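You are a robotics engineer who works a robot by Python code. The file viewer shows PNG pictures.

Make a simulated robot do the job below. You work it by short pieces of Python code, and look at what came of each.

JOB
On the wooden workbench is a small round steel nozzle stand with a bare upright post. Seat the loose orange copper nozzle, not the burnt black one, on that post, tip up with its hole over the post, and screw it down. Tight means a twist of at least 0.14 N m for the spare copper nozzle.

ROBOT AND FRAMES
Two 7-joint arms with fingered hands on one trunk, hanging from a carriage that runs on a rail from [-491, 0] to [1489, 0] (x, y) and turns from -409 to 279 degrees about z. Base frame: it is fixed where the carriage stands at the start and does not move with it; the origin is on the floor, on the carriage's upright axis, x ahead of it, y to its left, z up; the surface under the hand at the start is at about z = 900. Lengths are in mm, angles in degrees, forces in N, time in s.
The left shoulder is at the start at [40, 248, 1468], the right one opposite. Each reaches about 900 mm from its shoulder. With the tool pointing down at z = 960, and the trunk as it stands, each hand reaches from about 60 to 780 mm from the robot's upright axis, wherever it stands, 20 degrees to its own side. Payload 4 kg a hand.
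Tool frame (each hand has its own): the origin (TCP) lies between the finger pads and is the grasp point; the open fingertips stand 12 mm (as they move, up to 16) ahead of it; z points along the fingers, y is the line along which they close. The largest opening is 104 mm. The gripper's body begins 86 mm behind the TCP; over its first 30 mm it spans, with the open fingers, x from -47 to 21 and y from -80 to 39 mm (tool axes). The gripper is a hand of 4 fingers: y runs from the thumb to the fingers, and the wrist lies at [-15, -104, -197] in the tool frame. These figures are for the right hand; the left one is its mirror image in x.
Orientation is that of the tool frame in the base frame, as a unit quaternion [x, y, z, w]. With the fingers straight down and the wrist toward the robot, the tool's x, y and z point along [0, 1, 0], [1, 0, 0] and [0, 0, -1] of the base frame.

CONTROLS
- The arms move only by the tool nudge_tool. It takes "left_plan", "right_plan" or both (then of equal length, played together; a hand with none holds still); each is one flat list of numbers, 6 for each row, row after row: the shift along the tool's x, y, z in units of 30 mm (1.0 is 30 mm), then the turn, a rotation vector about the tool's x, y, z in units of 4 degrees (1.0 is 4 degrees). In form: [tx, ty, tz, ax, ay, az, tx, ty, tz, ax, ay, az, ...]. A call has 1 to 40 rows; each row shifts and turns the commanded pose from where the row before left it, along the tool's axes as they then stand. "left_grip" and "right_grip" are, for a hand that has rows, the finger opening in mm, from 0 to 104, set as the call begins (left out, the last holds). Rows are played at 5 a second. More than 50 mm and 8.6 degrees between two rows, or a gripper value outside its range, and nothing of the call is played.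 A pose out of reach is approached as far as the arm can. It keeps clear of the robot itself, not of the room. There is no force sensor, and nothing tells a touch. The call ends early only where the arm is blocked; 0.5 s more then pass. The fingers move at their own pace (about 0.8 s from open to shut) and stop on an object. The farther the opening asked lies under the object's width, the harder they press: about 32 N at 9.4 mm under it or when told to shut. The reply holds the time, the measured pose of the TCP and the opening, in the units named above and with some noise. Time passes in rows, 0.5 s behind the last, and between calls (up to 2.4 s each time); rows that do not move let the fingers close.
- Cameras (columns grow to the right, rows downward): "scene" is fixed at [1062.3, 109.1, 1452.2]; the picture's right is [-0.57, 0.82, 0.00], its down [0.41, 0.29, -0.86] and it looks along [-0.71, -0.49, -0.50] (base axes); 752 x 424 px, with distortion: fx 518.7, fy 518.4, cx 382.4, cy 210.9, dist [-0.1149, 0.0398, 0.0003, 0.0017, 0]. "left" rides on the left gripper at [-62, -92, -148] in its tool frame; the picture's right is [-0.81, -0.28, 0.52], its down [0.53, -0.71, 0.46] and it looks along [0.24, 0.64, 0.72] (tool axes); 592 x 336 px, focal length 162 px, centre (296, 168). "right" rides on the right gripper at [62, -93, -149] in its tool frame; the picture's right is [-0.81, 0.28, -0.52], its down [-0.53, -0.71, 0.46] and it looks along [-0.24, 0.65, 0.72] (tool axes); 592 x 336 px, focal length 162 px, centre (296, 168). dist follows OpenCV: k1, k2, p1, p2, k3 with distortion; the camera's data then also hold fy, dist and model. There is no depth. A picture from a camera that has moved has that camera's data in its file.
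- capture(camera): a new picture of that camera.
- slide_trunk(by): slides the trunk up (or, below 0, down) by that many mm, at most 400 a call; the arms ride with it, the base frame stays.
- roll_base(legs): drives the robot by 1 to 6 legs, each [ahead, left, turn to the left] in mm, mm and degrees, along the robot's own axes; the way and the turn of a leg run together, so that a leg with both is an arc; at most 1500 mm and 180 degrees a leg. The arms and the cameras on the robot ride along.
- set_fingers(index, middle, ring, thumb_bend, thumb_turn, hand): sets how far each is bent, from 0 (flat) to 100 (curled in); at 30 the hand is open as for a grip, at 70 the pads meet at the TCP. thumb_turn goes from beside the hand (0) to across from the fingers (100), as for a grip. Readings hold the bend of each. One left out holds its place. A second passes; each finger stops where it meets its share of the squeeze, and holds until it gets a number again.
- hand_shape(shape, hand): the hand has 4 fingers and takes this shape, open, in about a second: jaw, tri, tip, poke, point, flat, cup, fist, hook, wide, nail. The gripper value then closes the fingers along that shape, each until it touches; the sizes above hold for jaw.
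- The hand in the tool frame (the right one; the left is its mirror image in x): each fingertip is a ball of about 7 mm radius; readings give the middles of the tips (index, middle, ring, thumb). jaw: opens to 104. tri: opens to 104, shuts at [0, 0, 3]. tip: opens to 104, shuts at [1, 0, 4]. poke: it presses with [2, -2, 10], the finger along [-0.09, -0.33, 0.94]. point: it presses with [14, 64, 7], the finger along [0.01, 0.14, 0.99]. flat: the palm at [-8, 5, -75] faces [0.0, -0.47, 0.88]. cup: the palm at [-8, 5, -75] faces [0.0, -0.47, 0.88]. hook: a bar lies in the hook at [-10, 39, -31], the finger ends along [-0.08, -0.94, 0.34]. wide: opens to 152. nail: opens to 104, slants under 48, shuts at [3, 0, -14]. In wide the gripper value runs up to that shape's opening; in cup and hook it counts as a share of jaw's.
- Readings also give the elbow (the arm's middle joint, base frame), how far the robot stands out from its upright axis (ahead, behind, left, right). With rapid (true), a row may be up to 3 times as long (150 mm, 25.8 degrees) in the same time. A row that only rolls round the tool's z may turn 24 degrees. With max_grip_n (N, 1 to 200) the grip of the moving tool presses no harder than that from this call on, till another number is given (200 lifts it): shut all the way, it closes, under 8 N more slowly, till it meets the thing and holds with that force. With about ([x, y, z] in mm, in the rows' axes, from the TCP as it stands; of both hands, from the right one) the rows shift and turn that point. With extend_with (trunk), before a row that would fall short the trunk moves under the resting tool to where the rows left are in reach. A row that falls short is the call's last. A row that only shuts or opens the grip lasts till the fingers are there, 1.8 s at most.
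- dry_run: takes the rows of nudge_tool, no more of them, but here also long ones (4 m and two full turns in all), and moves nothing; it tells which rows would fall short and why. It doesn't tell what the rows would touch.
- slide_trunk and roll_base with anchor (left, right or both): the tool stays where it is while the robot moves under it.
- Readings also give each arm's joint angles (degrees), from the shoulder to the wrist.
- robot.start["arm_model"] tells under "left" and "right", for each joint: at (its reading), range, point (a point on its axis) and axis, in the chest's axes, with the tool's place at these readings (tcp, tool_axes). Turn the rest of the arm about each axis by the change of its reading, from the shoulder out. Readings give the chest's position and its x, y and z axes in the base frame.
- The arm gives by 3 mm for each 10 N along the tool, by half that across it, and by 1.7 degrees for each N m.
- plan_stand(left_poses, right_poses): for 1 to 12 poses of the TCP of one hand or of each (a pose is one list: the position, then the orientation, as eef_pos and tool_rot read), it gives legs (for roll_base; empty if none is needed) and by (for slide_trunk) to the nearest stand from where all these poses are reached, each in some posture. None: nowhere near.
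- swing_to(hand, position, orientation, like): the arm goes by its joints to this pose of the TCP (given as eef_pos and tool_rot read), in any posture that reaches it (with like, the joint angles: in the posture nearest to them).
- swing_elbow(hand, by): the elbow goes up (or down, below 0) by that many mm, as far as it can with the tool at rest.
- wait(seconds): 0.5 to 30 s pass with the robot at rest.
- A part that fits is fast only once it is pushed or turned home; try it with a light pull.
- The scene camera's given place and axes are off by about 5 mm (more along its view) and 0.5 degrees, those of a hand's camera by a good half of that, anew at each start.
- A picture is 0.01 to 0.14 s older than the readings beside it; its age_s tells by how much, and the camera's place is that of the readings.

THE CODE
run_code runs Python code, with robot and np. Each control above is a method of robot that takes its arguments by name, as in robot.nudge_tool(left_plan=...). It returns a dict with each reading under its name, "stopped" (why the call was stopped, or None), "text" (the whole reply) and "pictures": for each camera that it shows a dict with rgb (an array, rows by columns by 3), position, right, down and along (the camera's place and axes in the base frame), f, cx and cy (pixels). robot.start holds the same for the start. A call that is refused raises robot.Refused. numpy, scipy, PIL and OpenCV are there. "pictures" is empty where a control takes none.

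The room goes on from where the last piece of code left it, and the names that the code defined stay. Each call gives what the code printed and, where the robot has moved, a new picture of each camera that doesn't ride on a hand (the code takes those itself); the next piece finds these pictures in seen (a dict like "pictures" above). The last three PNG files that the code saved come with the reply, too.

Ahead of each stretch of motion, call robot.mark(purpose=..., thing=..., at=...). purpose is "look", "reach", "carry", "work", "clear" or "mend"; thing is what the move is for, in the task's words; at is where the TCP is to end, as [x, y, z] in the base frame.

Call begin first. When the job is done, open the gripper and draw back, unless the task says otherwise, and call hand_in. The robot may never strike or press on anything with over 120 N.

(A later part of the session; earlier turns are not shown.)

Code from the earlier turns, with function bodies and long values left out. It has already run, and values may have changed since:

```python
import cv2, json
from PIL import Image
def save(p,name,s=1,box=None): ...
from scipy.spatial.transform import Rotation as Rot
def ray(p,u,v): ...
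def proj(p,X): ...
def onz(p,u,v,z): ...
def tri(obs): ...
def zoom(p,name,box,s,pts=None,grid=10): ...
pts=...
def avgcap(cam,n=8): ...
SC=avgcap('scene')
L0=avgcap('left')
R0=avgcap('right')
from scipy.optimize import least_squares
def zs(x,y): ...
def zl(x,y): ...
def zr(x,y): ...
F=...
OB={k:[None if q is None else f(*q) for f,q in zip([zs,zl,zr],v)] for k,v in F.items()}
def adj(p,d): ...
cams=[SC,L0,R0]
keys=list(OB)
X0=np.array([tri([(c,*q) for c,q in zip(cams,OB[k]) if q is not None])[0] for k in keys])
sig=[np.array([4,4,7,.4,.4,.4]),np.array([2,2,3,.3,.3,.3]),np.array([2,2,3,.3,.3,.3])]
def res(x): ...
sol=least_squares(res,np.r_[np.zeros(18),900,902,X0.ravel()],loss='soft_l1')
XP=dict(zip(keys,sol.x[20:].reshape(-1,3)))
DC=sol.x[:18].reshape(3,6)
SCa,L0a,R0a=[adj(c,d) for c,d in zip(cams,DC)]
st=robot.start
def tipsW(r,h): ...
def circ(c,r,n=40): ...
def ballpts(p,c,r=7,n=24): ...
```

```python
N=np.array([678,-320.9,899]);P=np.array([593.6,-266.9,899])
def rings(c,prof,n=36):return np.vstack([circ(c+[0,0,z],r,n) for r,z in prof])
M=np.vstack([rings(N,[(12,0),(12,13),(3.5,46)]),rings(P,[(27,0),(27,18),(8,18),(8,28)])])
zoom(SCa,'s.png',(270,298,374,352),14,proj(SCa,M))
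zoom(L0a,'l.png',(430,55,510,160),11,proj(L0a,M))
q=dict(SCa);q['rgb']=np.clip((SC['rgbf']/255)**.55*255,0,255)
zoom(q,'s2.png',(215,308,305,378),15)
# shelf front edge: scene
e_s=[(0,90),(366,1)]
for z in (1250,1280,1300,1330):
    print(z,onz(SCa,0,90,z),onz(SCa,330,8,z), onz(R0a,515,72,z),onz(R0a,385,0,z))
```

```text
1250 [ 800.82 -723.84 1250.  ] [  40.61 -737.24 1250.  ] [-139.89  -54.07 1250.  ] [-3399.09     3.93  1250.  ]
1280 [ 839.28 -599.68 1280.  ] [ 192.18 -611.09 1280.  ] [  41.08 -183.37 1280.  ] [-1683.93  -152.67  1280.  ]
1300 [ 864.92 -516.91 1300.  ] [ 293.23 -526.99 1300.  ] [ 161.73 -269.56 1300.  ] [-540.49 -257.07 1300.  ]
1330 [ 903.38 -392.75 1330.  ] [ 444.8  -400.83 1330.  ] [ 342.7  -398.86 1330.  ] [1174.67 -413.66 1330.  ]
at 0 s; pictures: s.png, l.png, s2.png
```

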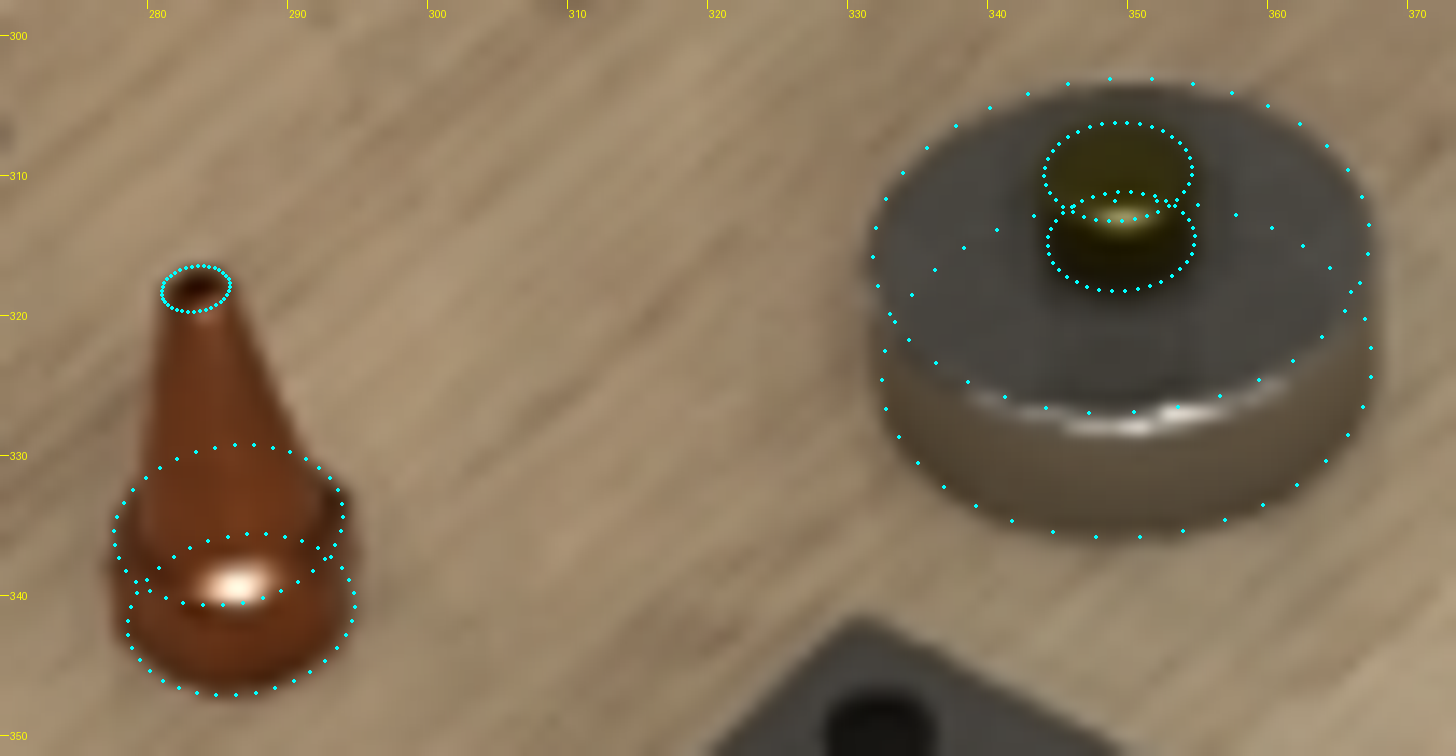

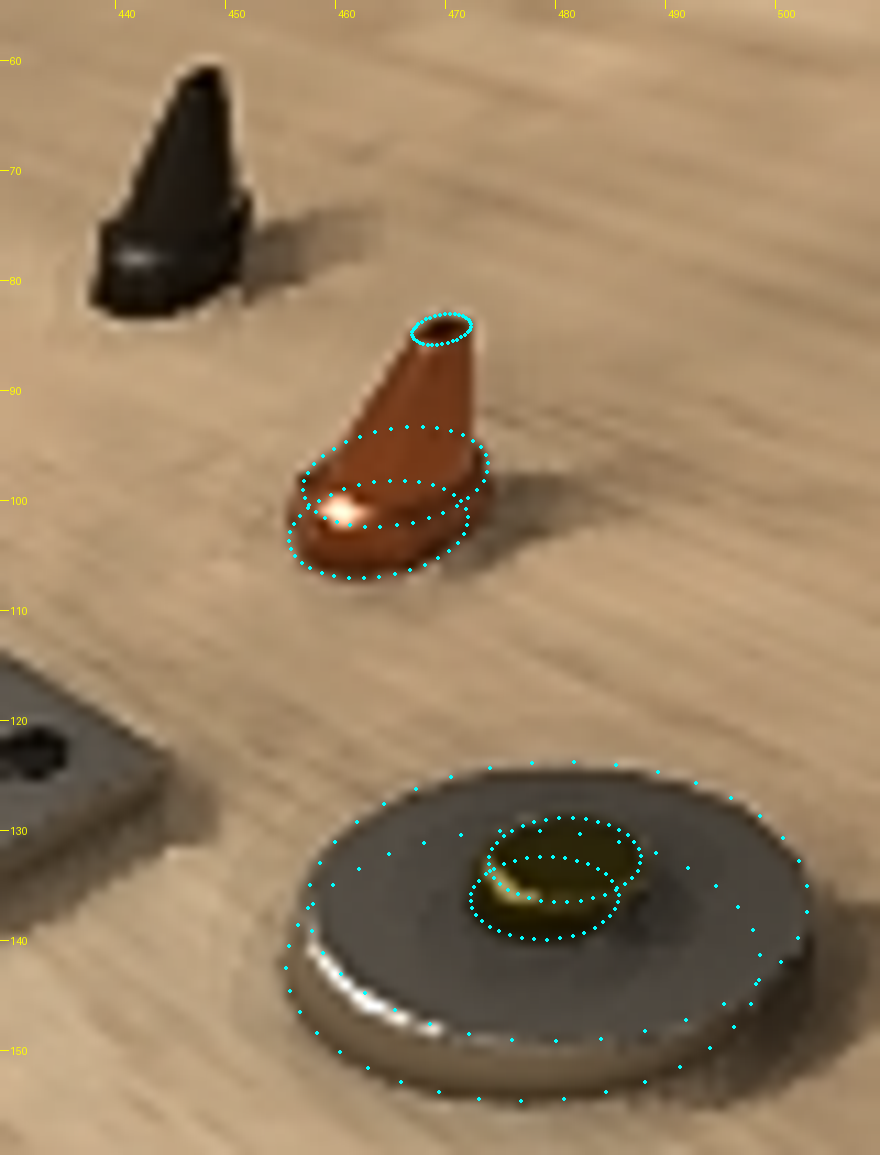

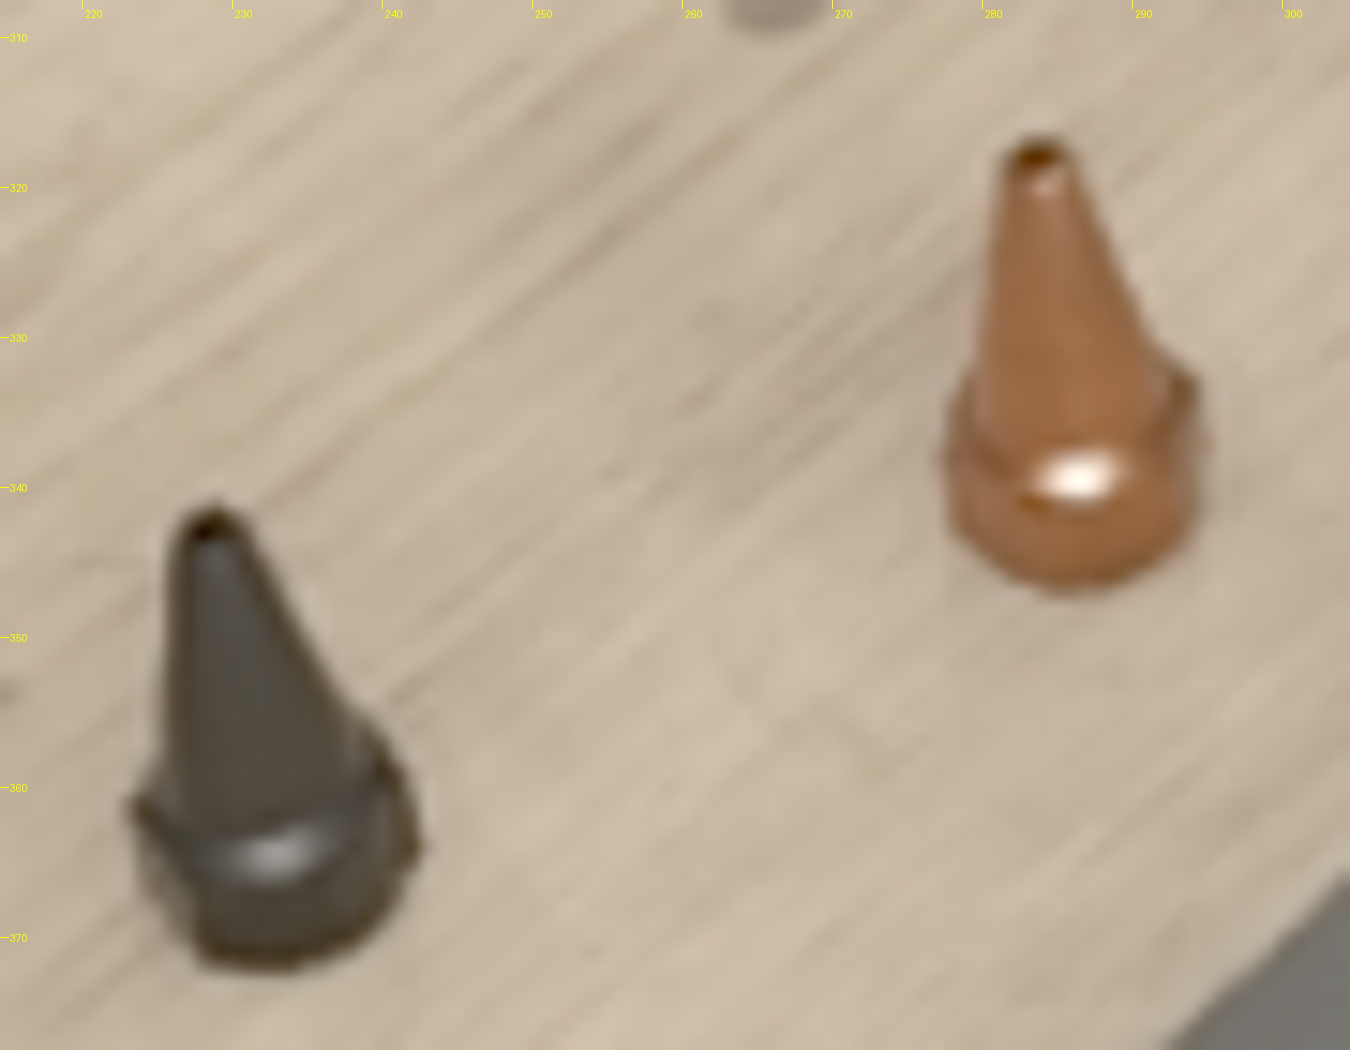

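```python
AM=robot.start['arm_model']
def fk(h,q,chest):
    m=AM[h];R=np.eye(3);t=np.zeros(3);pts_=[]
    for i in range(7):
        a=np.array(m['axis'][i]);a/=np.linalg.norm(a);p0=np.array(m['point'][i])
        pts_.append(R@p0+t)
        Ri=Rot.from_rotvec(a*np.radians(q[i]-m['at'][i])).as_matrix()
        t=t+R@(p0-Ri@p0);R=R@Ri
    c,C=chest
    return c+C@(R@np.array(m['tcp'])+t),C@R@np.array(m['tool_axes']).T,np.array([c+C@x for x in pts_])
def Rdown(psi):
    a=np.radians(psi);y=np.array([np.cos(a),np.sin(a),0]);z=np.array([0,0,-1.]);return np.c_[np.cross(y,z),y,z]
ch0=(np.array(st['chest position']),np.eye(3))
print(fk('right',st['right_joint angles'],ch0))
# bottle, bench, wall
print('bottle base',onz(SCa,317,208,899),'top',tri([(SCa,312,84),(R0a,378,280)]))
print('bench corners',onz(SCa,591,272,899),onz(SCa,302,185,899),onz(SCa,0,362,899))
print('shelf corner',tri([(SCa,366,2),(R0a,514,72)]))
zoom(SCa,'s.png',(200,0,460,230),4,grid=20)
def ik(h,p,R,chest,q0,ez=None):
    lo,hi=np.array(AM[h]['range']).T
    def r(q):
        pp,RR,J=fk(h,q,chest)
        e=list(pp-p)+list(Rot.from_matrix(RR@R.T).as_rotvec()*300)
        e+=list((q-q0)*.002)
        if ez is not None:e.append((J[3][2]-ez)*.05)
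        return e
    s=least_squares(r,np.clip(q0,lo+1,hi-1),bounds=(lo,hi))
    return s.x,np.linalg.norm(s.fun[:6]),fk(h,s.x,chest)[2]
for dz in (0,-150):
  ch=(ch0[0]+[0,0,dz],np.eye(3))
  print('dz',dz)
  for psi in range(-120,151,30):
    q,e,J=ik('right',np.array([594,-267,930.]),Rdown(psi),ch,np.array([40,20,-20,60,0,-40,80.]),ez=1150)
    print(psi,q,round(e,1),J[3],J[5])
```

```text
(array([ 336.55, -389.24, 1166.82]), array([[-0.,  1., -0.],
       [ 1.,  0.,  0.],
       [ 0., -0., -1.]]), array([[  39.  , -176.3 , 1468.6 ],
       [  39.  , -248.1 , 1468.6 ],
       [  24.89, -332.82, 1514.47],
       [  15.59, -542.75, 1605.9 ],
       [  96.03, -516.03, 1525.85],
       [ 232.21, -404.49, 1364.04],
       [ 265.34, -404.48, 1320.17]]))
bottle base [ 350.13 -540.38  899.  ] top (array([ 309.7 , -561.32, 1147.56]), [np.float64(8.686405819644605), np.float64(8.686405819644305)])
bench corners [251.02   8.77 899.  ] [ 288.69 -638.26  899.  ] [ 960.76 -637.6   899.  ]
shelf corner (array([ 350.25, -403.7 , 1328.9 ]), [np.float64(2.111991174643895), np.float64(2.111991174643547)])
dz 0
-120 [ 53.28  -6.12  -3.96  12.93 -29.01 -89.94 133.38] 9.1 [ 315.77 -211.43 1300.46] [ 623.08 -170.71 1131.81]
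-90 [ 33.15  -4.95  -7.53  47.13 -36.49 -87.83 102.81] 0.2 [ 241.13 -216.15 1214.95] [ 578.73 -162.58 1127.22]
-60 [ 20.74  -2.62  -7.    66.07 -35.25 -74.19  73.47] 0.0 [ 182.29 -229.56 1176.47] [ 528.75 -184.04 1127.18]
-30 [ 13.6   -0.48  -2.62  75.99 -22.07 -59.18  38.92] 0.0 [ 145.14 -244.04 1160.48] [ 496.09 -227.74 1127.21]
0 [ 12.47   1.17   3.92  77.39   3.37 -53.02  -5.11] 0.0 [ 139.02 -256.88 1158.54] [ 489.64 -281.96 1127.26]
30 [ 17.66   3.2    9.49  70.21  26.43 -60.88 -47.35] 0.0 [ 166.09 -271.3  1169.38] [ 511.13 -332.16 1127.29]
60 [ 28.2    6.13  11.18  54.45  36.7  -74.26 -80.15] 0.1 [ 217.72 -288.73 1199.11] [ 554.75 -364.84 1127.31]
90 [  46.59    8.95    8.29   23.8  -143.5    81.87   68.98] 1.3 [ 292.26 -302.98 1270.95] [ 607.52 -371.08 1127.74]
120 [  63.53   12.66 -118.96    9.95  -29.5    79.76   44.68] 29.3 [ 321.06 -292.98 1311.61] [ 626.79 -344.09 1142.93]
150 [ 68.69 -14.41 109.15  42.36 -89.37 -88.92 172.  ] 80.2 [ 334.84 -195.48 1342.39] [ 609.37 -321.54 1159.96]
dz -150
-120 [  47.63  -23.     29.94   54.47  -72.18 -105.28  105.67] 0.1 [ 282.05 -135.48 1132.96] [ 633.31 -169.02 1127.16]
-90 [ 33.57 -23.    16.25  73.26 -65.22 -94.56  76.79] 0.1 [ 230.63 -129.28 1083.27] [ 579.2  -162.55 1127.21]
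-60 [ 50.23  35.64 -64.13  87.89  22.77 -98.18 102.89] 0.0 [ 262.65 -414.7  1149.96] [ 528.75 -184.03 1127.17]
-30 [ 44.55  44.03 -60.05  96.62  22.72 -79.76  78.05] 0.0 [ 226.58 -454.48 1149.97] [ 496.05 -227.74 1127.18]
0 [ 38.47  49.23 -52.42  97.9   33.56 -60.72  44.99] 0.0 [ 196.99 -477.93 1149.98] [ 489.58 -281.95 1127.21]
30 [ 36.91  49.73 -46.72  91.45  59.35 -51.9   -0.86] 0.0 [ 192.07 -481.24 1149.98] [ 511.1  -332.13 1127.26]
60 [ 41.4   45.22 -45.15  78.56  83.5  -61.46 -46.49] 0.0 [ 216.66 -463.07 1149.95] [ 554.85 -364.85 1127.29]
90 [ 47.94  35.16 -42.11  60.99  88.12 -82.61 -81.07] 0.0 [ 260.04 -418.13 1149.93] [ 609.08 -371.32 1127.29]
120 [  52.61   14.55  -13.64   39.57 -127.85  109.79   63.31] 0.0 [ 308.12 -322.67 1150.57] [ 659.18 -349.97 1127.19]
150 [  78.23  -20.66  100.     52.52  -89.5  -105.68  172.  ] 49.8 [ 345.59 -161.98 1249.28] [ 643.26 -317.66 1141.15]
at 0 s; pictures: s.png
```

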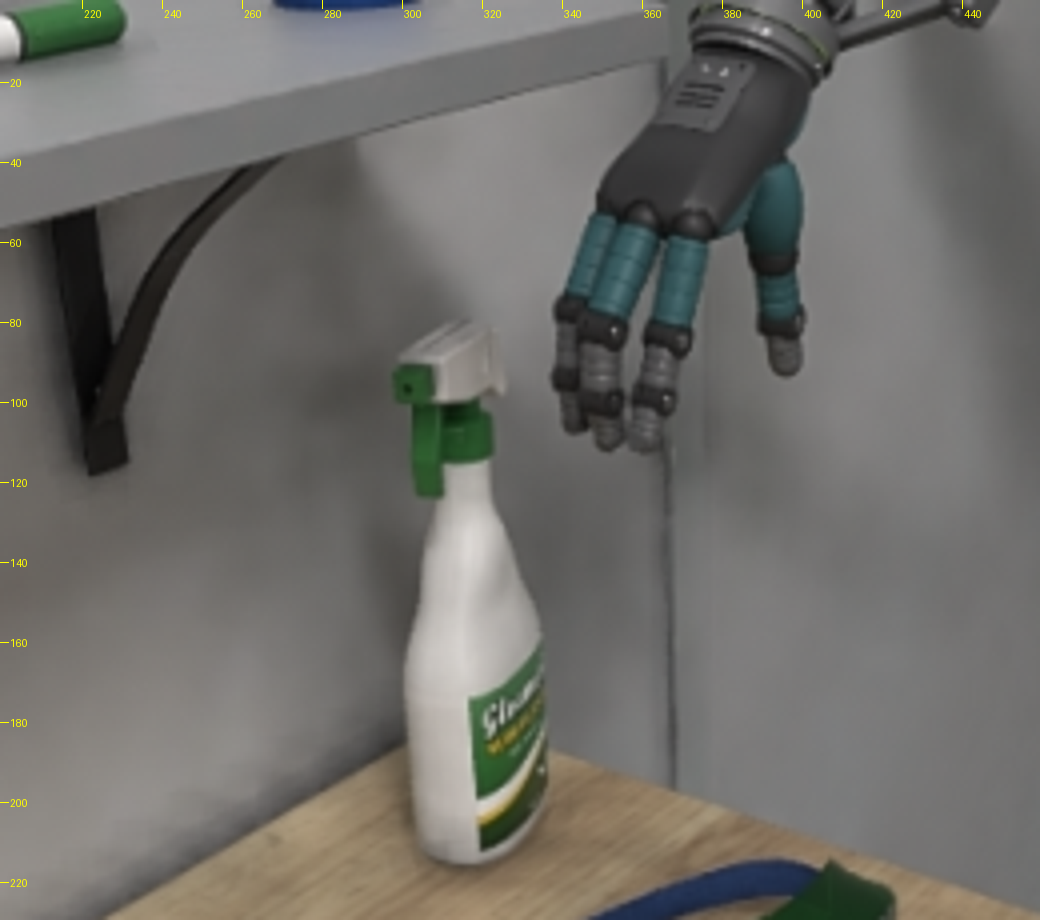

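```python
def boxd(P,lo,hi):
    return np.linalg.norm(np.maximum(0,np.maximum(np.array(lo)-P,P-np.array(hi))),axis=-1)
OBS={'shelf':([345,-650,1303],[1500,-398,1332]),'bottle':([290,-590,899],[395,-495,1160]),'visor':([330,-440,899],[520,-240,965]),'wall':([-900,-900,0],[2000,-645,2500])}
def clear(q,ch,h='right'):
    p,R,J=fk(h,q,ch);t=np.linspace(0,1,12)[:,None]
    parts=[(J[1]+(J[3]-J[1])*t,55),(J[3]+(J[5]-J[3])*t,50),(J[5]+(p+R@[-10,-10,-90]-J[5])*t,50),((p+R@[62,-93,-149])[None],30),
      (np.array([p+R@x for x in [[6,59,3],[-28,60,0],[0,-60,2],[-10,60,-50]]]),12)]
    return {k:round(min((boxd(P,*b)-r).min() for P,r in parts)) for k,b in OBS.items()}
q0=np.array(st['right_joint angles'])
for tgt,psi in [([640,-300,1020],0),([560,-270,1060],0),([678,-321,990],0)]:
    q1,e,J=ik('right',np.array(tgt,float),Rdown(psi),ch0,np.array([30,15,-15,60,10,-50,0.]))
    print(tgt,q1,e,J[3])
    for s in np.linspace(0,1,9):
        q=q0+(q1-q0)*s;p_,R_,J=fk('right',q,ch0);print('  ',p_,J[3],J[5],clear(q,ch0))
def rows_from(poses,p0,R0_):
    out=[];p,R=np.array(p0,float),R0_
    for p1,R1 in poses:
        out+=list(R.T@(np.array(p1)-p)/30)+list(np.degrees(Rot.from_matrix(R.T@R1).as_rotvec())/4)
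        p,R=np.array(p1,float),R1
    return [float(x) for x in out]
pr=np.array(st['right_eef_pos']);Rr=Rot.from_quat(st['right_tool_rot']).as_matrix()
d=robot.dry_run(right_plan=rows_from([([400,-290,1100],Rdown(0)),([640,-300,1020],Rdown(0)),([678,-321,960],Rdown(0)),([678,-321,912],Rdown(0)),([678,-321,950],Rdown(0)),([594,-267,950],Rdown(70)),([594,-267,930],Rdown(70)),([594,-267,930],Rdown(0)),([594,-267,930],Rdown(-80))],pr,Rr))
print(d)
```

```text
[640, -300, 1020] [ 22.07  16.75  -8.83  79.12  15.45 -62.18   5.84] 3.74953313740292e-05 [ 184.42 -337.13 1190.85]
   [ 336.55 -389.24 1166.82] [  15.59 -542.75 1605.9 ] [ 232.21 -404.49 1364.04] {'shelf': -6, 'bottle': 66, 'visor': 187, 'wall': 47}
   [ 413.43 -388.47 1168.67] [  36.8  -565.53 1542.41] [ 284.03 -402.44 1350.54] {'shelf': -46, 'bottle': 89, 'visor': 182, 'wall': 24}
   [ 484.77 -387.22 1176.21] [  60.17 -573.23 1476.42] [ 334.39 -396.79 1341.47] {'shelf': -48, 'bottle': 93, 'visor': 182, 'wall': 17}
   [ 545.91 -388.81 1183.3 ] [  84.68 -565.63 1411.09] [ 381.3  -390.37 1334.7 ] {'shelf': -42, 'bottle': 125, 'visor': 185, 'wall': 24}
   [ 594.03 -392.95 1182.05] [ 109.22 -543.23 1349.49] [ 423.56 -384.49 1326.58] {'shelf': -50, 'bottle': 131, 'visor': 182, 'wall': 47}
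   [ 627.91 -394.88 1165.56] [ 132.61 -507.18 1294.44] [ 460.57 -378.2  1313.  ] {'shelf': -50, 'bottle': 100, 'visor': 173, 'wall': 83}
   [ 647.17 -386.24 1130.58] [ 153.67 -459.25 1248.41] [ 491.98 -368.16 1290.61] {'shelf': -26, 'bottle': 75, 'visor': 151, 'wall': 131}
   [ 651.49 -357.28 1079.36] [ 171.28 -401.68 1213.39] [ 517.35 -349.09 1258.14] {'shelf': 16, 'bottle': 78, 'visor': 114, 'wall': 188}
   [ 640. -300. 1020.] [ 184.42 -337.13 1190.85] [ 535.63 -314.95 1217.25] {'shelf': 69, 'bottle': 119, 'visor': 68, 'wall': 253}
[560, -270, 1060] [  9.23  17.02  -6.86 103.19  12.15 -73.29  10.7 ] 6.534260147875173e-05 [ 119.08 -339.62 1166.23]
   [ 336.55 -389.24 1166.82] [  15.59 -542.75 1605.9 ] [ 232.21 -404.49 1364.04] {'shelf': -6, 'bottle': 66, 'visor': 187, 'wall': 47}
   [ 394.71 -367.21 1161.38] [  38.89 -565.46 1542.73] [ 271.96 -386.49 1347.33] {'shelf': -24, 'bottle': 100, 'visor': 176, 'wall': 25}
   [ 449.41 -345.46 1162.48] [  60.59 -573.21 1475.83] [ 309.41 -365.88 1335.69] {'shelf': -14, 'bottle': 121, 'visor': 172, 'wall': 17}
   [ 497.22 -328.38 1166.41] [  79.71 -565.8  1408.37] [ 343.8  -345.89 1328.19] {'shelf': -9, 'bottle': 147, 'visor': 171, 'wall': 24}
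   [ 535.5  -318.   1167.53] [  95.47 -543.72 1343.55] [ 374.7  -328.95 1322.58] {'shelf': -13, 'bottle': 140, 'visor': 170, 'wall': 46}
   [ 562.25 -312.85 1159.88] [ 107.38 -508.11 1284.38] [ 401.79 -316.06 1315.64] {'shelf': -12, 'bottle': 115, 'visor': 163, 'wall': 82}
   [ 575.92 -308.04 1139.21] [ 115.23 -460.68 1233.62] [ 424.72 -306.42 1304.  ] {'shelf': 3, 'bottle': 98, 'visor': 145, 'wall': 129}
   [ 575.38 -296.31 1104.73] [ 119.03 -403.65 1193.62] [ 442.93 -297.41 1284.95] {'shelf': 33, 'bottle': 106, 'visor': 117, 'wall': 186}
   [ 560. -270. 1060.] [ 119.08 -339.62 1166.23] [ 455.63 -284.95 1257.24] {'shelf': 70, 'bottle': 136, 'visor': 81, 'wall': 250}
[678, -321, 990] [ 29.92  15.88  -9.68  62.3   17.83 -53.72   1.14] 1.1913711266370845e-05 [ 221.64 -331.93 1212.02]
   [ 336.55 -389.24 1166.82] [  15.59 -542.75 1605.9 ] [ 232.21 -404.49 1364.04] {'shelf': -6, 'bottle': 66, 'visor': 187, 'wall': 47}
   [ 425.68 -402.72 1173.85] [  35.7  -565.68 1541.74] [ 292.   -413.51 1352.82] {'shelf': -50, 'bottle': 75, 'visor': 185, 'wall': 24}
   [ 506.79 -415.89 1186.87] [  60.27 -573.23 1475.87] [ 349.93 -418.85 1346.25] {'shelf': -50, 'bottle': 79, 'visor': 191, 'wall': 17}
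   [ 574.56 -431.33 1197.11] [  88.2  -565.2  1411.67] [ 403.29 -423.02 1340.69] {'shelf': -50, 'bottle': 126, 'visor': 196, 'wall': 25}
   [ 626.6  -446.74 1194.37] [ 118.06 -542.11 1352.31] [ 450.68 -426.16 1330.93] {'shelf': -50, 'bottle': 131, 'visor': 198, 'wall': 48}
   [ 662.8  -454.44 1170.82] [ 148.17 -505.16 1300.62] [ 491.75 -425.39 1311.96] {'shelf': -50, 'bottle': 97, 'visor': 190, 'wall': 85}
   [ 683.86 -443.11 1124.28] [ 176.71 -456.18 1258.94] [ 526.51 -414.96 1280.71] {'shelf': -28, 'bottle': 68, 'visor': 164, 'wall': 134}
   [ 689.64 -401.18 1059.98] [ 201.79 -397.51 1229.03] [ 554.44 -387.48 1237.62] {'shelf': 16, 'bottle': 73, 'visor': 127, 'wall': 192}
   [ 678. -321.  990.] [ 221.64 -331.93 1212.02] [ 573.64 -335.95 1187.25] {'shelf': 69, 'bottle': 116, 'visor': 89, 'wall': 258}
{'stopped': None, 'text': 'every row is in reach\nright fingertips at the last pose, as now bent (base frame): [[610.0, -323.0, 927.0], [593.0, -327.0, 926.0], [577.0, -330.0, 930.0], [584.0, -209.0, 928.0]]', 'every row is in reach': '', 'right fingertips at the last pose, as now bent (base frame)': [[610.0, -323.0, 927.0], [593.0, -327.0, 926.0], [577.0, -330.0, 930.0], [584.0, -209.0, 928.0]], 'pictures': {}}
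at 0 s; pictures: scene
```

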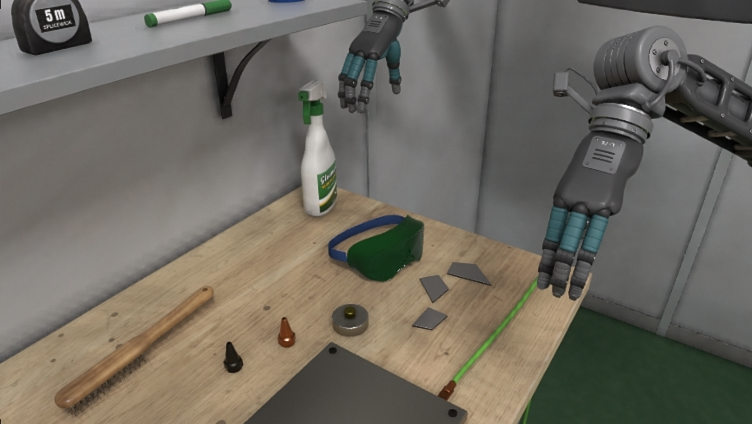

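```python
from scipy.interpolate import CubicSpline
def spline(wps,n,ease=True):
    W=np.array(wps,float)
    s=np.r_[0,np.cumsum(np.linalg.norm(np.diff(W[:,:3],axis=0),axis=1)+np.abs(np.diff(W[:,3]))*1.0)];s/=s[-1]
    cs=CubicSpline(s,W,bc_type='natural')
    t=np.linspace(0,1,n+1)[1:]
    if ease:t=0.5*t+0.5*(3*t**2-2*t**3)
    return cs(t)
path=spline([[*pr,0],[372,-312,1108,0],[450,-275,1055,0],[540,-277,1025,0]],10)
for mode in ('minnorm','high','low'):
    q=q0.copy();print(mode)
    for w in path:
        e0=fk('right',q,ch0)[2][3][2]
        ez={'minnorm':None,'high':e0,'low':e0-45}[mode]
        q,e,J=ik('right',w[:3],Rdown(w[3]),ch0,q,ez)
        print('  ',w,np.round(q),round(e,1),J[3],clear(q,ch0))
```

```text
minnorm
   [ 341.82 -373.75 1155.52    0.  ] [ 16. 115. -53. 144.  25. -33.  84.] 0.0 [  25.89 -553.21 1582.41] {'shelf': 0, 'bottle': 82, 'visor': 176, 'wall': 37}
   [ 348.79 -352.51 1140.68    0.  ] [ 14. 108. -51. 144.  24. -39.  83.] 0.0 [  39.04 -564.54 1546.58] {'shelf': 12, 'bottle': 100, 'visor': 161, 'wall': 25}
   [ 359.76 -328.84 1122.73    0.  ] [ 13.  98. -50. 142.  23. -46.  79.] 0.0 [  52.84 -572.5  1496.7 ] {'shelf': 30, 'bottle': 115, 'visor': 143, 'wall': 18}
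   [ 377.42 -306.55 1102.6     0.  ] [ 14.  88. -50. 139.  22. -53.  75.] 0.0 [  66.85 -571.52 1439.63] {'shelf': 46, 'bottle': 131, 'visor': 123, 'wall': 18}
   [ 403.15 -289.1  1081.76    0.  ] [ 16.  78. -51. 133.  22. -57.  70.] 0.0 [  82.84 -560.92 1388.35] {'shelf': 48, 'bottle': 146, 'visor': 102, 'wall': 29}
   [ 434.15 -278.01 1062.83    0.  ] [ 19.  70. -52. 126.  22. -58.  65.] 0.0 [ 100.44 -545.56 1350.46] {'shelf': 36, 'bottle': 128, 'visor': 83, 'wall': 44}
   [ 466.29 -273.42 1048.09    0.  ] [ 22.  64. -53. 119.  23. -58.  61.] 0.0 [ 117.84 -530.26 1325.83] {'shelf': 25, 'bottle': 110, 'visor': 68, 'wall': 60}
   [ 496.21 -273.41 1037.6     0.  ] [ 25.  60. -53. 113.  24. -57.  58.] 0.0 [ 133.79 -516.92 1310.6 ] {'shelf': 18, 'bottle': 97, 'visor': 59, 'wall': 73}
   [ 521.5  -275.22 1030.12    0.  ] [ 28.  57. -54. 107.  26. -56.  54.] 0.0 [ 147.54 -505.71 1301.06] {'shelf': 13, 'bottle': 90, 'visor': 51, 'wall': 84}
   [ 540. -277. 1025.    0.] [ 30.  54. -54. 103.  27. -55.  52.] 0.0 [ 157.94 -497.17 1295.31] {'shelf': 11, 'bottle': 84, 'visor': 46, 'wall': 93}
high
   [ 341.82 -373.75 1155.52    0.  ] [  6. 119. -45. 144.  19. -31.  94.] 0.0 [  46.41 -543.59 1605.88] {'shelf': 0, 'bottle': 82, 'visor': 176, 'wall': 46}
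   [ 348.79 -352.51 1140.68    0.  ] [-11. 119. -31. 144.  12. -35. 105.] 0.0 [  91.61 -538.98 1605.85] {'shelf': 12, 'bottle': 100, 'visor': 161, 'wall': 51}
   [ 359.76 -328.84 1122.73    0.  ] [-29. 124. -16. 142.   7. -39. 117.] 0.0 [ 150.16 -522.01 1605.83] {'shelf': 30, 'bottle': 115, 'visor': 143, 'wall': 68}
   [ 377.42 -306.55 1102.6     0.  ] [-44. 133.  -4. 139.   4. -42. 130.] 0.0 [ 213.28 -486.88 1605.82] {'shelf': 46, 'bottle': 131, 'visor': 123, 'wall': 103}
   [ 403.15 -289.1  1081.76    0.  ] [-53. 145.   1. 133.   2. -43. 143.] 0.0 [ 268.97 -433.87 1605.79] {'shelf': 37, 'bottle': 146, 'visor': 102, 'wall': 156}
   [ 434.15 -278.01 1062.83    0.  ] [-58. 147.   7. 126.   5. -41. 143.] 0.1 [ 288.47 -421.85 1586.04] {'shelf': 27, 'bottle': 157, 'visor': 83, 'wall': 168}
   [ 466.29 -273.42 1048.09    0.  ] [-63. 147.  11. 119.   9. -38. 139.] 0.1 [ 298.09 -419.82 1566.61] {'shelf': 19, 'bottle': 162, 'visor': 68, 'wall': 170}
   [ 496.21 -273.41 1037.6     0.  ] [-66. 147.  14. 113.  12. -35. 135.] 2.6 [ 303.45 -418.5  1553.73] {'shelf': 15, 'bottle': 163, 'visor': 61, 'wall': 171}
   [ 521.5  -275.22 1030.12    0.  ] [-66. 147.  15. 109.  14. -31. 133.] 15.3 [ 303.57 -418.25 1553.87] {'shelf': 11, 'bottle': 160, 'visor': 65, 'wall': 172}
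   [ 540. -277. 1025.    0.] [-66. 147.  15. 107.  15. -28. 131.] 25.2 [ 303.64 -418.1  1553.95] {'shelf': 8, 'bottle': 159, 'visor': 68, 'wall': 172}
low
   [ 341.82 -373.75 1155.52    0.  ] [ 27. 112. -62. 144.  29. -35.  76.] 0.0 [   9.08 -559.22 1560.92] {'shelf': 0, 'bottle': 82, 'visor': 176, 'wall': 31}
   [ 348.79 -352.51 1140.68    0.  ] [ 37. 104. -71. 144.  28. -42.  74.] 0.0 [  16.51 -569.76 1515.95] {'shelf': 12, 'bottle': 100, 'visor': 161, 'wall': 20}
   [ 359.76 -328.84 1122.73    0.  ] [ 56.  96. -91. 142.  25. -49.  73.] 0.0 [  34.58 -573.97 1471.07] {'shelf': 30, 'bottle': 115, 'visor': 143, 'wall': 16}
   [ 377.42 -306.55 1102.6     0.  ] [-15.  85. -19. 139.  23. -54.  71.] 0.0 [  57.49 -570.72 1426.29] {'shelf': 46, 'bottle': 131, 'visor': 123, 'wall': 19}
   [ 403.15 -289.1  1081.76    0.  ] [ 11.  77. -45. 133.  22. -57.  68.] 0.0 [  77.92 -559.66 1381.24] {'shelf': 48, 'bottle': 146, 'visor': 102, 'wall': 30}
   [ 434.15 -278.01 1062.83    0.  ] [ 12.  68. -44. 126.  22. -59.  62.] 0.0 [  90.9  -541.36 1336.24] {'shelf': 39, 'bottle': 126, 'visor': 83, 'wall': 49}
   [ 466.29 -273.42 1048.09    0.  ] [ 10.  59. -38. 119.  22. -61.  53.] 0.0 [  95.77 -515.57 1291.25] {'shelf': 36, 'bottle': 106, 'visor': 68, 'wall': 74}
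   [ 496.21 -273.41 1037.6     0.  ] [  8.  48. -29. 113.  21. -63.  42.] 0.0 [  95.44 -479.61 1246.27] {'shelf': 43, 'bottle': 94, 'visor': 59, 'wall': 110}
   [ 521.5  -275.22 1030.12    0.  ] [  5.  35. -19. 107.  19. -65.  28.] 0.0 [  92.71 -426.64 1201.29] {'shelf': 60, 'bottle': 99, 'visor': 51, 'wall': 163}
   [ 540. -277. 1025.    0.] [  4.  14.  -4. 103.  11. -69.   7.] 0.0 [  90.61 -325.94 1156.36] {'shelf': 83, 'bottle': 141, 'visor': 46, 'wall': 264}
at 0 s; pictures: none, as the robot has not moved
```

```python
def show(r):
    for k in ['stopped','time','right_eef_pos','right_tool_rot','right_gripper_width','right_bend','right_fingertips','right_joint angles','right_elbow','chest position','left_eef_pos']:print(k,r.get(k))
    R=Rot.from_quat(r['right_tool_rot']).as_matrix();print('psi',np.degrees(np.arctan2(R[1,1],R[0,1])),'z',R[:,2]*1000)
CMD=[pr.copy(),Rdown(0)]
def go(wps,grip=None,**kw):
    global last
    poses=[(np.array(w[:3],float),Rdown(w[3])) for w in wps]
    a=dict(right_plan=rows_from(poses,*CMD),**kw)
    if grip is not None:a['right_grip']=grip
    last=robot.nudge_tool(**a)
    CMD[0],CMD[1]=poses[-1]
    return last
robot.mark(purpose='reach',thing='copper nozzle',at=[678,-321,912])
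r=robot.hand_shape(shape='tri',hand='right')
print(r['right_fingertips'])
r=go(spline([[*pr,0],[372,-312,1108,0],[440,-278,1060,0],[505,-274,1037,0]],9),grip=46)
print(r['text'])
R1=avgcap('right',4);save(R1,'r.png',2)
print(clear(np.array(r['right_joint angles']),(np.array(r['chest position']),np.eye(3))))
```

```text
[[8.5, 58.7, 3.1], [-9.0, 59.2, 3.9], [-25.4, -7.2, -49.3], [0.7, -58.7, 1.3]]
time: 3.2
left_eef_pos: [550.1, 15.6, 1116.4]
left_tool_rot: [0.707, 0.707, 0.001, 0.0]
left_gripper_width: 103.5
left_shape: jaw
left_bend: [30.0, 30.0, 30.0, 30.0, 97.0]
left_fingertips: [[-6.7, 58.5, 2.9], [10.9, 59.1, 4.0], [27.7, 59.6, 0.1], [-0.5, -58.9, 2.1]]
left_joint angles: [28.9, 7.7, -42.9, 99.1, 0.1, -88.0, 43.4]
left_elbow: [214.4, 272.3, 1195.0]
right_eef_pos: [505.5, -274.5, 1039.5]
right_tool_rot: [0.707, 0.707, -0.001, -0.002]
right_gripper_width: 46.3
right_shape: tri
right_bend: [52.0, 53.0, 95.0, 51.0, 100.0]
right_fingertips: [[8.3, 29.6, 4.5], [-7.9, 30.0, 4.2], [-25.2, -6.7, -54.7], [-0.2, -31.5, 3.4]]
right_joint angles: [22.5, 57.6, -48.4, 111.6, 25.0, -58.0, 53.7]
right_elbow: [133.4, -511.4, 1295.8]
right joints allow a turn about the tool's z of: [80.0, -210.0]
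trunk travel left (down, up): [-590.0, 173.0]
robot x, y, heading: [0.4, -3.1, 0.0]
stands out: [626.0, 94.0, 339.0, 591.0]
chest position: [-1.0, 0.1, 1468.6]
chest axes: [[1.0, 0.0, -0.0001], [0.0, 1.0, -0.0001], [0.0001, 0.0001, 1.0]]
{'shelf': 18, 'bottle': 94, 'visor': 60, 'wall': 80}
at 3 s; pictures: scene, r.png
```

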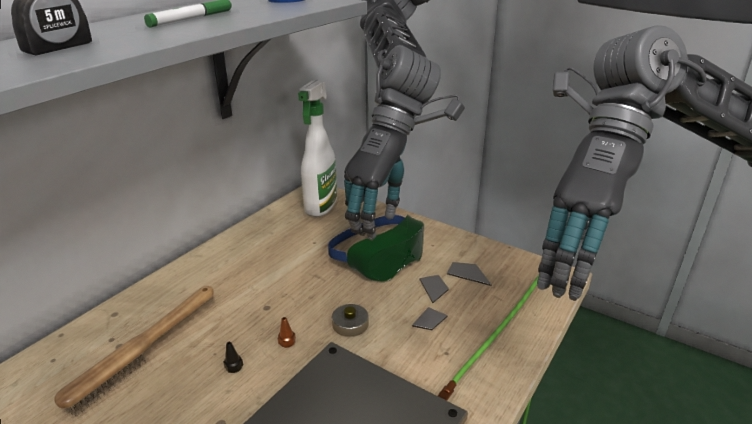

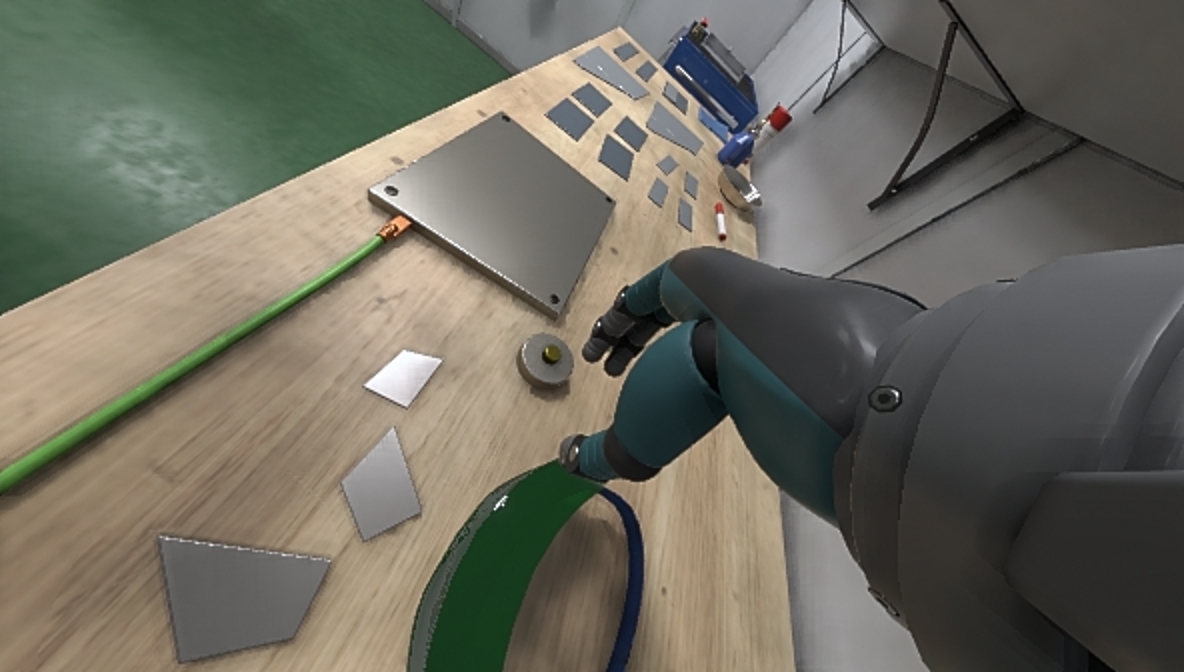

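```python
def sim(q,wps,ch=ch0,pr_=1):
    for i,w in enumerate(wps):
        q,e,J=ik('right',np.array(w[:3],float),Rdown(w[3]),ch,q)
        if i%pr_==0 or i==len(wps)-1:print('  ',np.array(w),np.round(q),round(e,1),np.round(J[3]),clear(q,ch))
    return q
plan=list(spline([[505,-274,1037,0],[600,-295,1005,0],[678,-321,970,0]],6))+[[678,-321,940,0],[678,-321,912,0],[678,-321,945,0]]+list(spline([[678,-321,945,0],[594,-267,950,75]],6))+[[594,-267,935,a] for a in range(75,-91,-15)]+[[594,-267,935,a] for a in range(-75,76,15)]
qa=np.array(last['right_joint angles'])
sim(qa,plan,pr_=2)
qb,e,J=ik('right',np.array([505,-274,1037.]),Rdown(0),ch0,qa,ez=1205);print(qb,J[3])
sim(qb,plan,pr_=2)
print(R1['position'],R1['right'],R1['down'],R1['along'])
```

```text
[ 526.73 -278.23 1030.25    0.  ] [ 25.  55. -49. 106.  26. -56.  51.] 0.0 [ 143. -500. 1290.] {'shelf': 15, 'bottle': 86, 'visor': 51, 'wall': 90}
   [ 594.12 -293.39 1007.29    0.  ] [ 32.  47. -50.  89.  30. -51.  42.] 0.0 [ 183. -467. 1275.] {'shelf': 14, 'bottle': 72, 'visor': 31, 'wall': 123}
   [ 658.12 -313.85  979.44    0.  ] [ 40.  37. -52.  67.  36. -44.  30.] 0.0 [ 227. -425. 1270.] {'shelf': 15, 'bottle': 78, 'visor': 67, 'wall': 165}
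   [ 678 -321  940    0] [ 42.  30. -53.  52.  39. -36.  23.] 0.0 [ 249. -391. 1265.] {'shelf': 24, 'bottle': 87, 'visor': 86, 'wall': 199}
   [ 678 -321  945    0] [ 42.  31. -53.  53.  39. -37.  23.] 0.0 [ 248. -394. 1266.] {'shelf': 22, 'bottle': 86, 'visor': 86, 'wall': 196}
   [ 653.11 -305.    946.48   22.22] [ 41.  35. -53.  56.  64. -36. -14.] 0.0 [ 236. -413. 1268.] {'shelf': 22, 'bottle': 69, 'visor': 66, 'wall': 177}
   [ 618.89 -283.    948.52   52.78] [ 40.  33. -48.  53.  85. -49. -59.] 0.0 [ 237. -408. 1265.] {'shelf': 23, 'bottle': 64, 'visor': 51, 'wall': 182}
   [ 594. -267.  950.   75.] [ 43.  31. -48.  48.  91. -63. -82.] 0.0 [ 251. -394. 1269.] {'shelf': 16, 'bottle': 73, 'visor': 46, 'wall': 196}
   [ 594 -267  935   60] [ 37.  33. -47.  56.  86. -52. -65.] 0.0 [ 227. -408. 1256.] {'shelf': 35, 'bottle': 64, 'visor': 32, 'wall': 182}
   [ 594 -267  935   30] [ 28.  37. -44.  71.  57. -39. -15.] 0.0 [ 188. -426. 1240.] {'shelf': 60, 'bottle': 58, 'visor': 10, 'wall': 164}
   [ 594 -267  935    0] [ 20.  29. -33.  78.  18. -49.  29.] 0.0 [ 162. -392. 1203.] {'shelf': 98, 'bottle': 91, 'visor': 2, 'wall': 198}
   [ 594 -267  935  -30] [ 19.  19. -28.  77.  -6. -65.  59.] 0.0 [ 165. -340. 1182.] {'shelf': 131, 'bottle': 138, 'visor': 10, 'wall': 250}
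   [ 594 -267  935  -60] [ 24.   9. -25.  67. -19. -80.  83.] 0.0 [ 195. -287. 1185.] {'shelf': 151, 'bottle': 175, 'visor': 35, 'wall': 300}
   [ 594 -267  935  -90] [ 34.   0. -19.  48. -24. -91. 107.] 0.0 [ 245. -241. 1216.] {'shelf': 150, 'bottle': 209, 'visor': 34, 'wall': 306}
   [ 594 -267  935  -60] [ 24.  10. -26.  67. -18. -80.  84.] 0.0 [ 196. -290. 1186.] {'shelf': 149, 'bottle': 172, 'visor': 35, 'wall': 300}
   [ 594 -267  935  -30] [ 20.  20. -30.  77.  -5. -65.  61.] 0.0 [ 168. -346. 1186.] {'shelf': 126, 'bottle': 132, 'visor': 10, 'wall': 244}
   [ 594 -267  935    0] [ 21.  31. -36.  78.  19. -48.  31.] 0.0 [ 166. -400. 1210.] {'shelf': 92, 'bottle': 85, 'visor': 2, 'wall': 190}
   [ 594 -267  935   30] [ 27.  36. -42.  71.  56. -40. -16.] 0.0 [ 186. -422. 1235.] {'shelf': 63, 'bottle': 59, 'visor': 10, 'wall': 168}
   [ 594 -267  935   60] [ 34.  31. -39.  56.  79. -55. -66.] 0.0 [ 222. -397. 1244.] {'shelf': 46, 'bottle': 67, 'visor': 32, 'wall': 193}
   [ 594 -267  935   75] [ 40.  26. -39.  44.  83. -65. -85.] 0.0 [ 251. -375. 1256.] {'shelf': 31, 'bottle': 78, 'visor': 46, 'wall': 215}
[  2.73  36.93 -18.68 111.29  18.5  -66.09  29.97] [  80.77 -435.21 1205.04]
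   [ 526.73 -278.23 1030.25    0.  ] [  6.  36. -20. 106.  19. -65.  28.] 0.0 [  97. -428. 1203.] {'shelf': 57, 'bottle': 96, 'visor': 51, 'wall': 162}
   [ 594.12 -293.39 1007.29    0.  ] [ 17.  31. -22.  89.  22. -59.  22.] 0.0 [ 150. -404. 1205.] {'shelf': 59, 'bottle': 84, 'visor': 31, 'wall': 186}
   [ 658.12 -313.85  979.44    0.  ] [ 29.  25. -25.  67.  25. -51.  13.] 0.0 [ 207. -376. 1220.] {'shelf': 57, 'bottle': 90, 'visor': 67, 'wall': 214}
   [ 678 -321  940    0] [ 34.  21. -26.  52.  27. -42.   8.] 0.0 [ 233. -353. 1229.] {'shelf': 62, 'bottle': 102, 'visor': 86, 'wall': 237}
   [ 678 -321  945    0] [ 34.  22. -26.  53.  26. -43.   8.] 0.0 [ 232. -355. 1229.] {'shelf': 61, 'bottle': 102, 'visor': 86, 'wall': 235}
   [ 653.11 -305.    946.48   22.22] [ 32.  25. -27.  56.  49. -45. -23.] 0.0 [ 220. -375. 1229.] {'shelf': 55, 'bottle': 81, 'visor': 66, 'wall': 215}
   [ 618.89 -283.    948.52   52.78] [ 33.  26. -26.  53.  68. -58. -62.] 0.0 [ 226. -377. 1235.] {'shelf': 48, 'bottle': 73, 'visor': 51, 'wall': 213}
   [ 594. -267.  950.   75.] [ 37.  24. -28.  48.  74. -70. -83.] 0.0 [ 242. -369. 1245.] {'shelf': 40, 'bottle': 81, 'visor': 46, 'wall': 221}
   [ 594 -267  935   60] [ 31.  26. -26.  56.  69. -60. -68.] 0.0 [ 215. -376. 1226.] {'shelf': 62, 'bottle': 76, 'visor': 32, 'wall': 214}
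   [ 594 -267  935   30] [ 20.  25. -21.  71.  45. -50. -27.] 0.0 [ 167. -375. 1197.] {'shelf': 94, 'bottle': 86, 'visor': 10, 'wall': 215}
   [ 594 -267  935    0] [ 13.  15. -12.  78.  10. -52.  11.] 0.0 [ 141. -324. 1169.] {'shelf': 133, 'bottle': 137, 'visor': 2, 'wall': 266}
   [ 594 -267  935  -30] [ 14.   4.  -7.  77. -19. -61.  43.] 0.0 [ 146. -264. 1161.] {'shelf': 169, 'bottle': 194, 'visor': 10, 'wall': 312}
   [ 594 -267  935  -60] [ 20.  -4.  -5.  67. -37. -74.  72.] 0.0 [ 181. -222. 1176.] {'shelf': 190, 'bottle': 233, 'visor': 35, 'wall': 300}
   [ 594 -267  935  -90] [ 33.  -9.   0.  48. -44. -86. 100.] 0.0 [ 238. -200. 1215.] {'shelf': 184, 'bottle': 228, 'visor': 34, 'wall': 306}
   [ 594 -267  935  -60] [ 21.  -3.  -6.  67. -36. -75.  73.] 0.0 [ 181. -228. 1176.] {'shelf': 188, 'bottle': 229, 'visor': 35, 'wall': 300}
   [ 594 -267  935  -30] [ 14.   6. -11.  77. -17. -62.  45.] 0.0 [ 148. -278. 1163.] {'shelf': 163, 'bottle': 185, 'visor': 10, 'wall': 312}
   [ 594 -267  935    0] [ 14.  18. -17.  78.  12. -52.  15.] 0.0 [ 144. -342. 1175.] {'shelf': 125, 'bottle': 126, 'visor': 2, 'wall': 248}
   [ 594 -267  935   30] [ 20.  25. -21.  71.  46. -49. -27.] 0.0 [ 167. -377. 1198.] {'shelf': 92, 'bottle': 85, 'visor': 10, 'wall': 213}
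   [ 594 -267  935   60] [ 30.  24. -22.  56.  66. -62. -68.] 0.0 [ 213. -369. 1221.] {'shelf': 67, 'bottle': 79, 'visor': 32, 'wall': 221}
   [ 594 -267  935   75] [ 37.  21. -24.  44.  70. -70. -87.] 0.0 [ 246. -355. 1241.] {'shelf': 49, 'bottle': 86, 'visor': 46, 'wall': 223}
[ 412.  -213.5 1185.4] [ 0.28 -0.81  0.52] [-0.71 -0.53 -0.45] [ 0.64 -0.24 -0.73]
at 3 s; pictures: none, as the robot has not moved
```

```python
from scipy.ndimage import gaussian_filter
from scipy.spatial import ConvexHull
def sil(p,parts,box,ss=8,blur=.6):
    w,h=box[2]-box[0],box[3]-box[1]
    m=np.zeros((h*ss,w*ss),np.uint8)
    for Pn in parts:
        uv=(proj(p,Pn)-box[:2]+.5)*ss-.5
        hull=cv2.convexHull(np.round(uv*16).astype(np.int32))
        cv2.fillConvexPoly(m,hull,255,cv2.LINE_AA,4)
    m=gaussian_filter(m.astype(float)/255,blur*ss)
    return m.reshape(h,ss,w,ss).mean((1,3))
def nozparts(c,ang,r=11,hc=13,a=12,b=6,rc=9.5,rt=3.5,H=46,z0=1,z1=12):
    c=np.array(c,float);t=np.radians(ang);u=np.array([np.cos(t),np.sin(t),0]);v=np.array([-np.sin(t),np.cos(t),0])
    bx=np.array([c+i*a*u+j*b*v+[0,0,z] for i in(-1,1) for j in(-1,1) for z in(z0,z1)])
    return [rings(c,[(r,0),(r,hc)]),rings(c,[(rc,hc),(rt,H)]),bx]
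def alpha(p,box):
    im=p['rgbf'][box[1]:box[3],box[0]:box[2]]
    g=im[...,1]+im[...,2]
    bg=np.median(np.r_[g[0],g[-1],g[:,0],g[:,-1]]);fg=np.percentile(g,12)
    return np.clip((bg-g)/(bg-fg),0,1)
views=[(SCa,(272,311,300,352)),(L0a,(450,78,480,112))]
ims=[]
for p_,b in views:
    row=[alpha(p_,b)]+[sil(p_,nozparts([678,-321,899],a),np.array(b)) for a in range(0,180,22)]
    row=np.hstack(row);ims.append(cv2.resize(row,(1600,int(row.shape[0]*1600/row.shape[1])),interpolation=cv2.INTER_CUBIC))
Image.fromarray((np.clip(np.vstack(ims),0,1)*255).astype(np.uint8)).save('a.png')
```

```text
at 3 s; pictures: a.png
```

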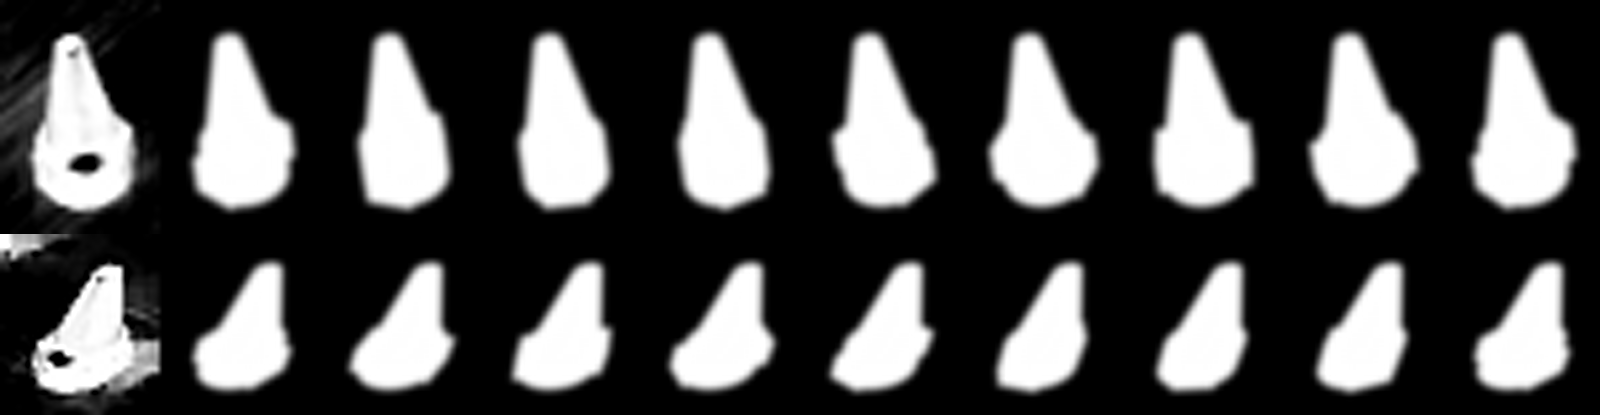

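```python
from scipy.ndimage import binary_fill_holes,binary_erosion
def alphaC(p,box):
    im=p['rgbf'][box[1]:box[3],box[0]:box[2]]
    ch=(im[...,0]-im[...,1])/(im.sum(-1)+1e-6)
    g=im[...,1]+im[...,2]
    bg=np.median(np.r_[g[0],g[-1],g[:,0],g[:,-1]]);fg=np.percentile(g,12)
    a=np.clip((bg-g)/(bg-fg),0,1)
    core=binary_erosion(binary_fill_holes(a>.6),iterations=1)
    a[core]=1
    return a,ch
A=[alphaC(*v)[0] for v in views]
W=[np.ones_like(a) for a in A]
W[1][:5,:8]=0;W[1][18:,21:]=0.0
def rs(x,ang):
    out=[]
    for i,(p_,b) in enumerate(views):
        q=dict(p_);q['cx']=p_['cx']+x[2*i];q['cy']=p_['cy']+x[2*i+1]
        out.append(((sil(q,nozparts([678,-321,899],ang,*x[4:]),np.array(b))-A[i])*W[i]).ravel())
    return np.r_[np.concatenate(out),(x[4:]-x0[4:])*.15]
x0=np.array([0,0,0,0,11,13,12,6,9.5,3.5,46,1,12.])
for ang in range(0,180,15):
    s=least_squares(lambda y:rs(y-10,ang),x0+10,diff_step=.01,max_nfev=12)
    print(ang,round(s.cost,2),s.x-10)
```

```text
0 6.35 [ 0.01  0.06  0.08  0.28 12.09 12.95 11.4   6.85 10.04  3.6  45.7   1.13 12.78]
15 6.81 [-0.02 -0.16  0.15  0.07 12.48 11.9  10.45  8.67 10.16  3.63 45.18  2.3  11.7 ]
30 6.95 [-0.04 -0.32  0.2  -0.04 12.76 11.25 12.48  4.36 10.24  3.59 45.    1.94 11.44]
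45 6.88 [-0.04 -0.31  0.2  -0.02 12.74 11.24 12.7   5.05 10.23  3.6  44.99  2.07 11.24]
60 6.83 [-0.04 -0.34  0.22 -0.05 12.74 11.16 11.46  7.03 10.24  3.61 44.92  0.   11.72]
75 6.89 [-0.03 -0.34  0.2  -0.07 12.79 10.98 11.42  6.37 10.24  3.63 44.87  1.39 12.14]
90 6.93 [-0.05 -0.36  0.19 -0.07 12.82 11.02 11.09  5.73 10.25  3.63 44.83  0.85 12.03]
105 6.93 [-0.05 -0.36  0.19 -0.07 12.81 11.05 11.24  6.1  10.25  3.62 44.86  1.15 11.47]
120 6.68 [-0.01 -0.18  0.12  0.05 12.51 11.73 11.55  6.66 10.14  3.65 45.13  1.02 12.44]
135 6.77 [-0.01 -0.16  0.1   0.08 12.48 11.83 12.6   5.08 10.18  3.6  45.27  1.62 11.48]
150 7.0 [-0.04 -0.29  0.17 -0.02 12.74 11.32 12.38  4.04 10.24  3.58 45.06  0.41 10.98]
165 6.79 [-0.02 -0.19  0.12  0.07 12.52 11.9  12.39  4.41 10.11  3.65 45.13  0.97 11.5 ]
at 3 s; pictures: none, as the robot has not moved
```

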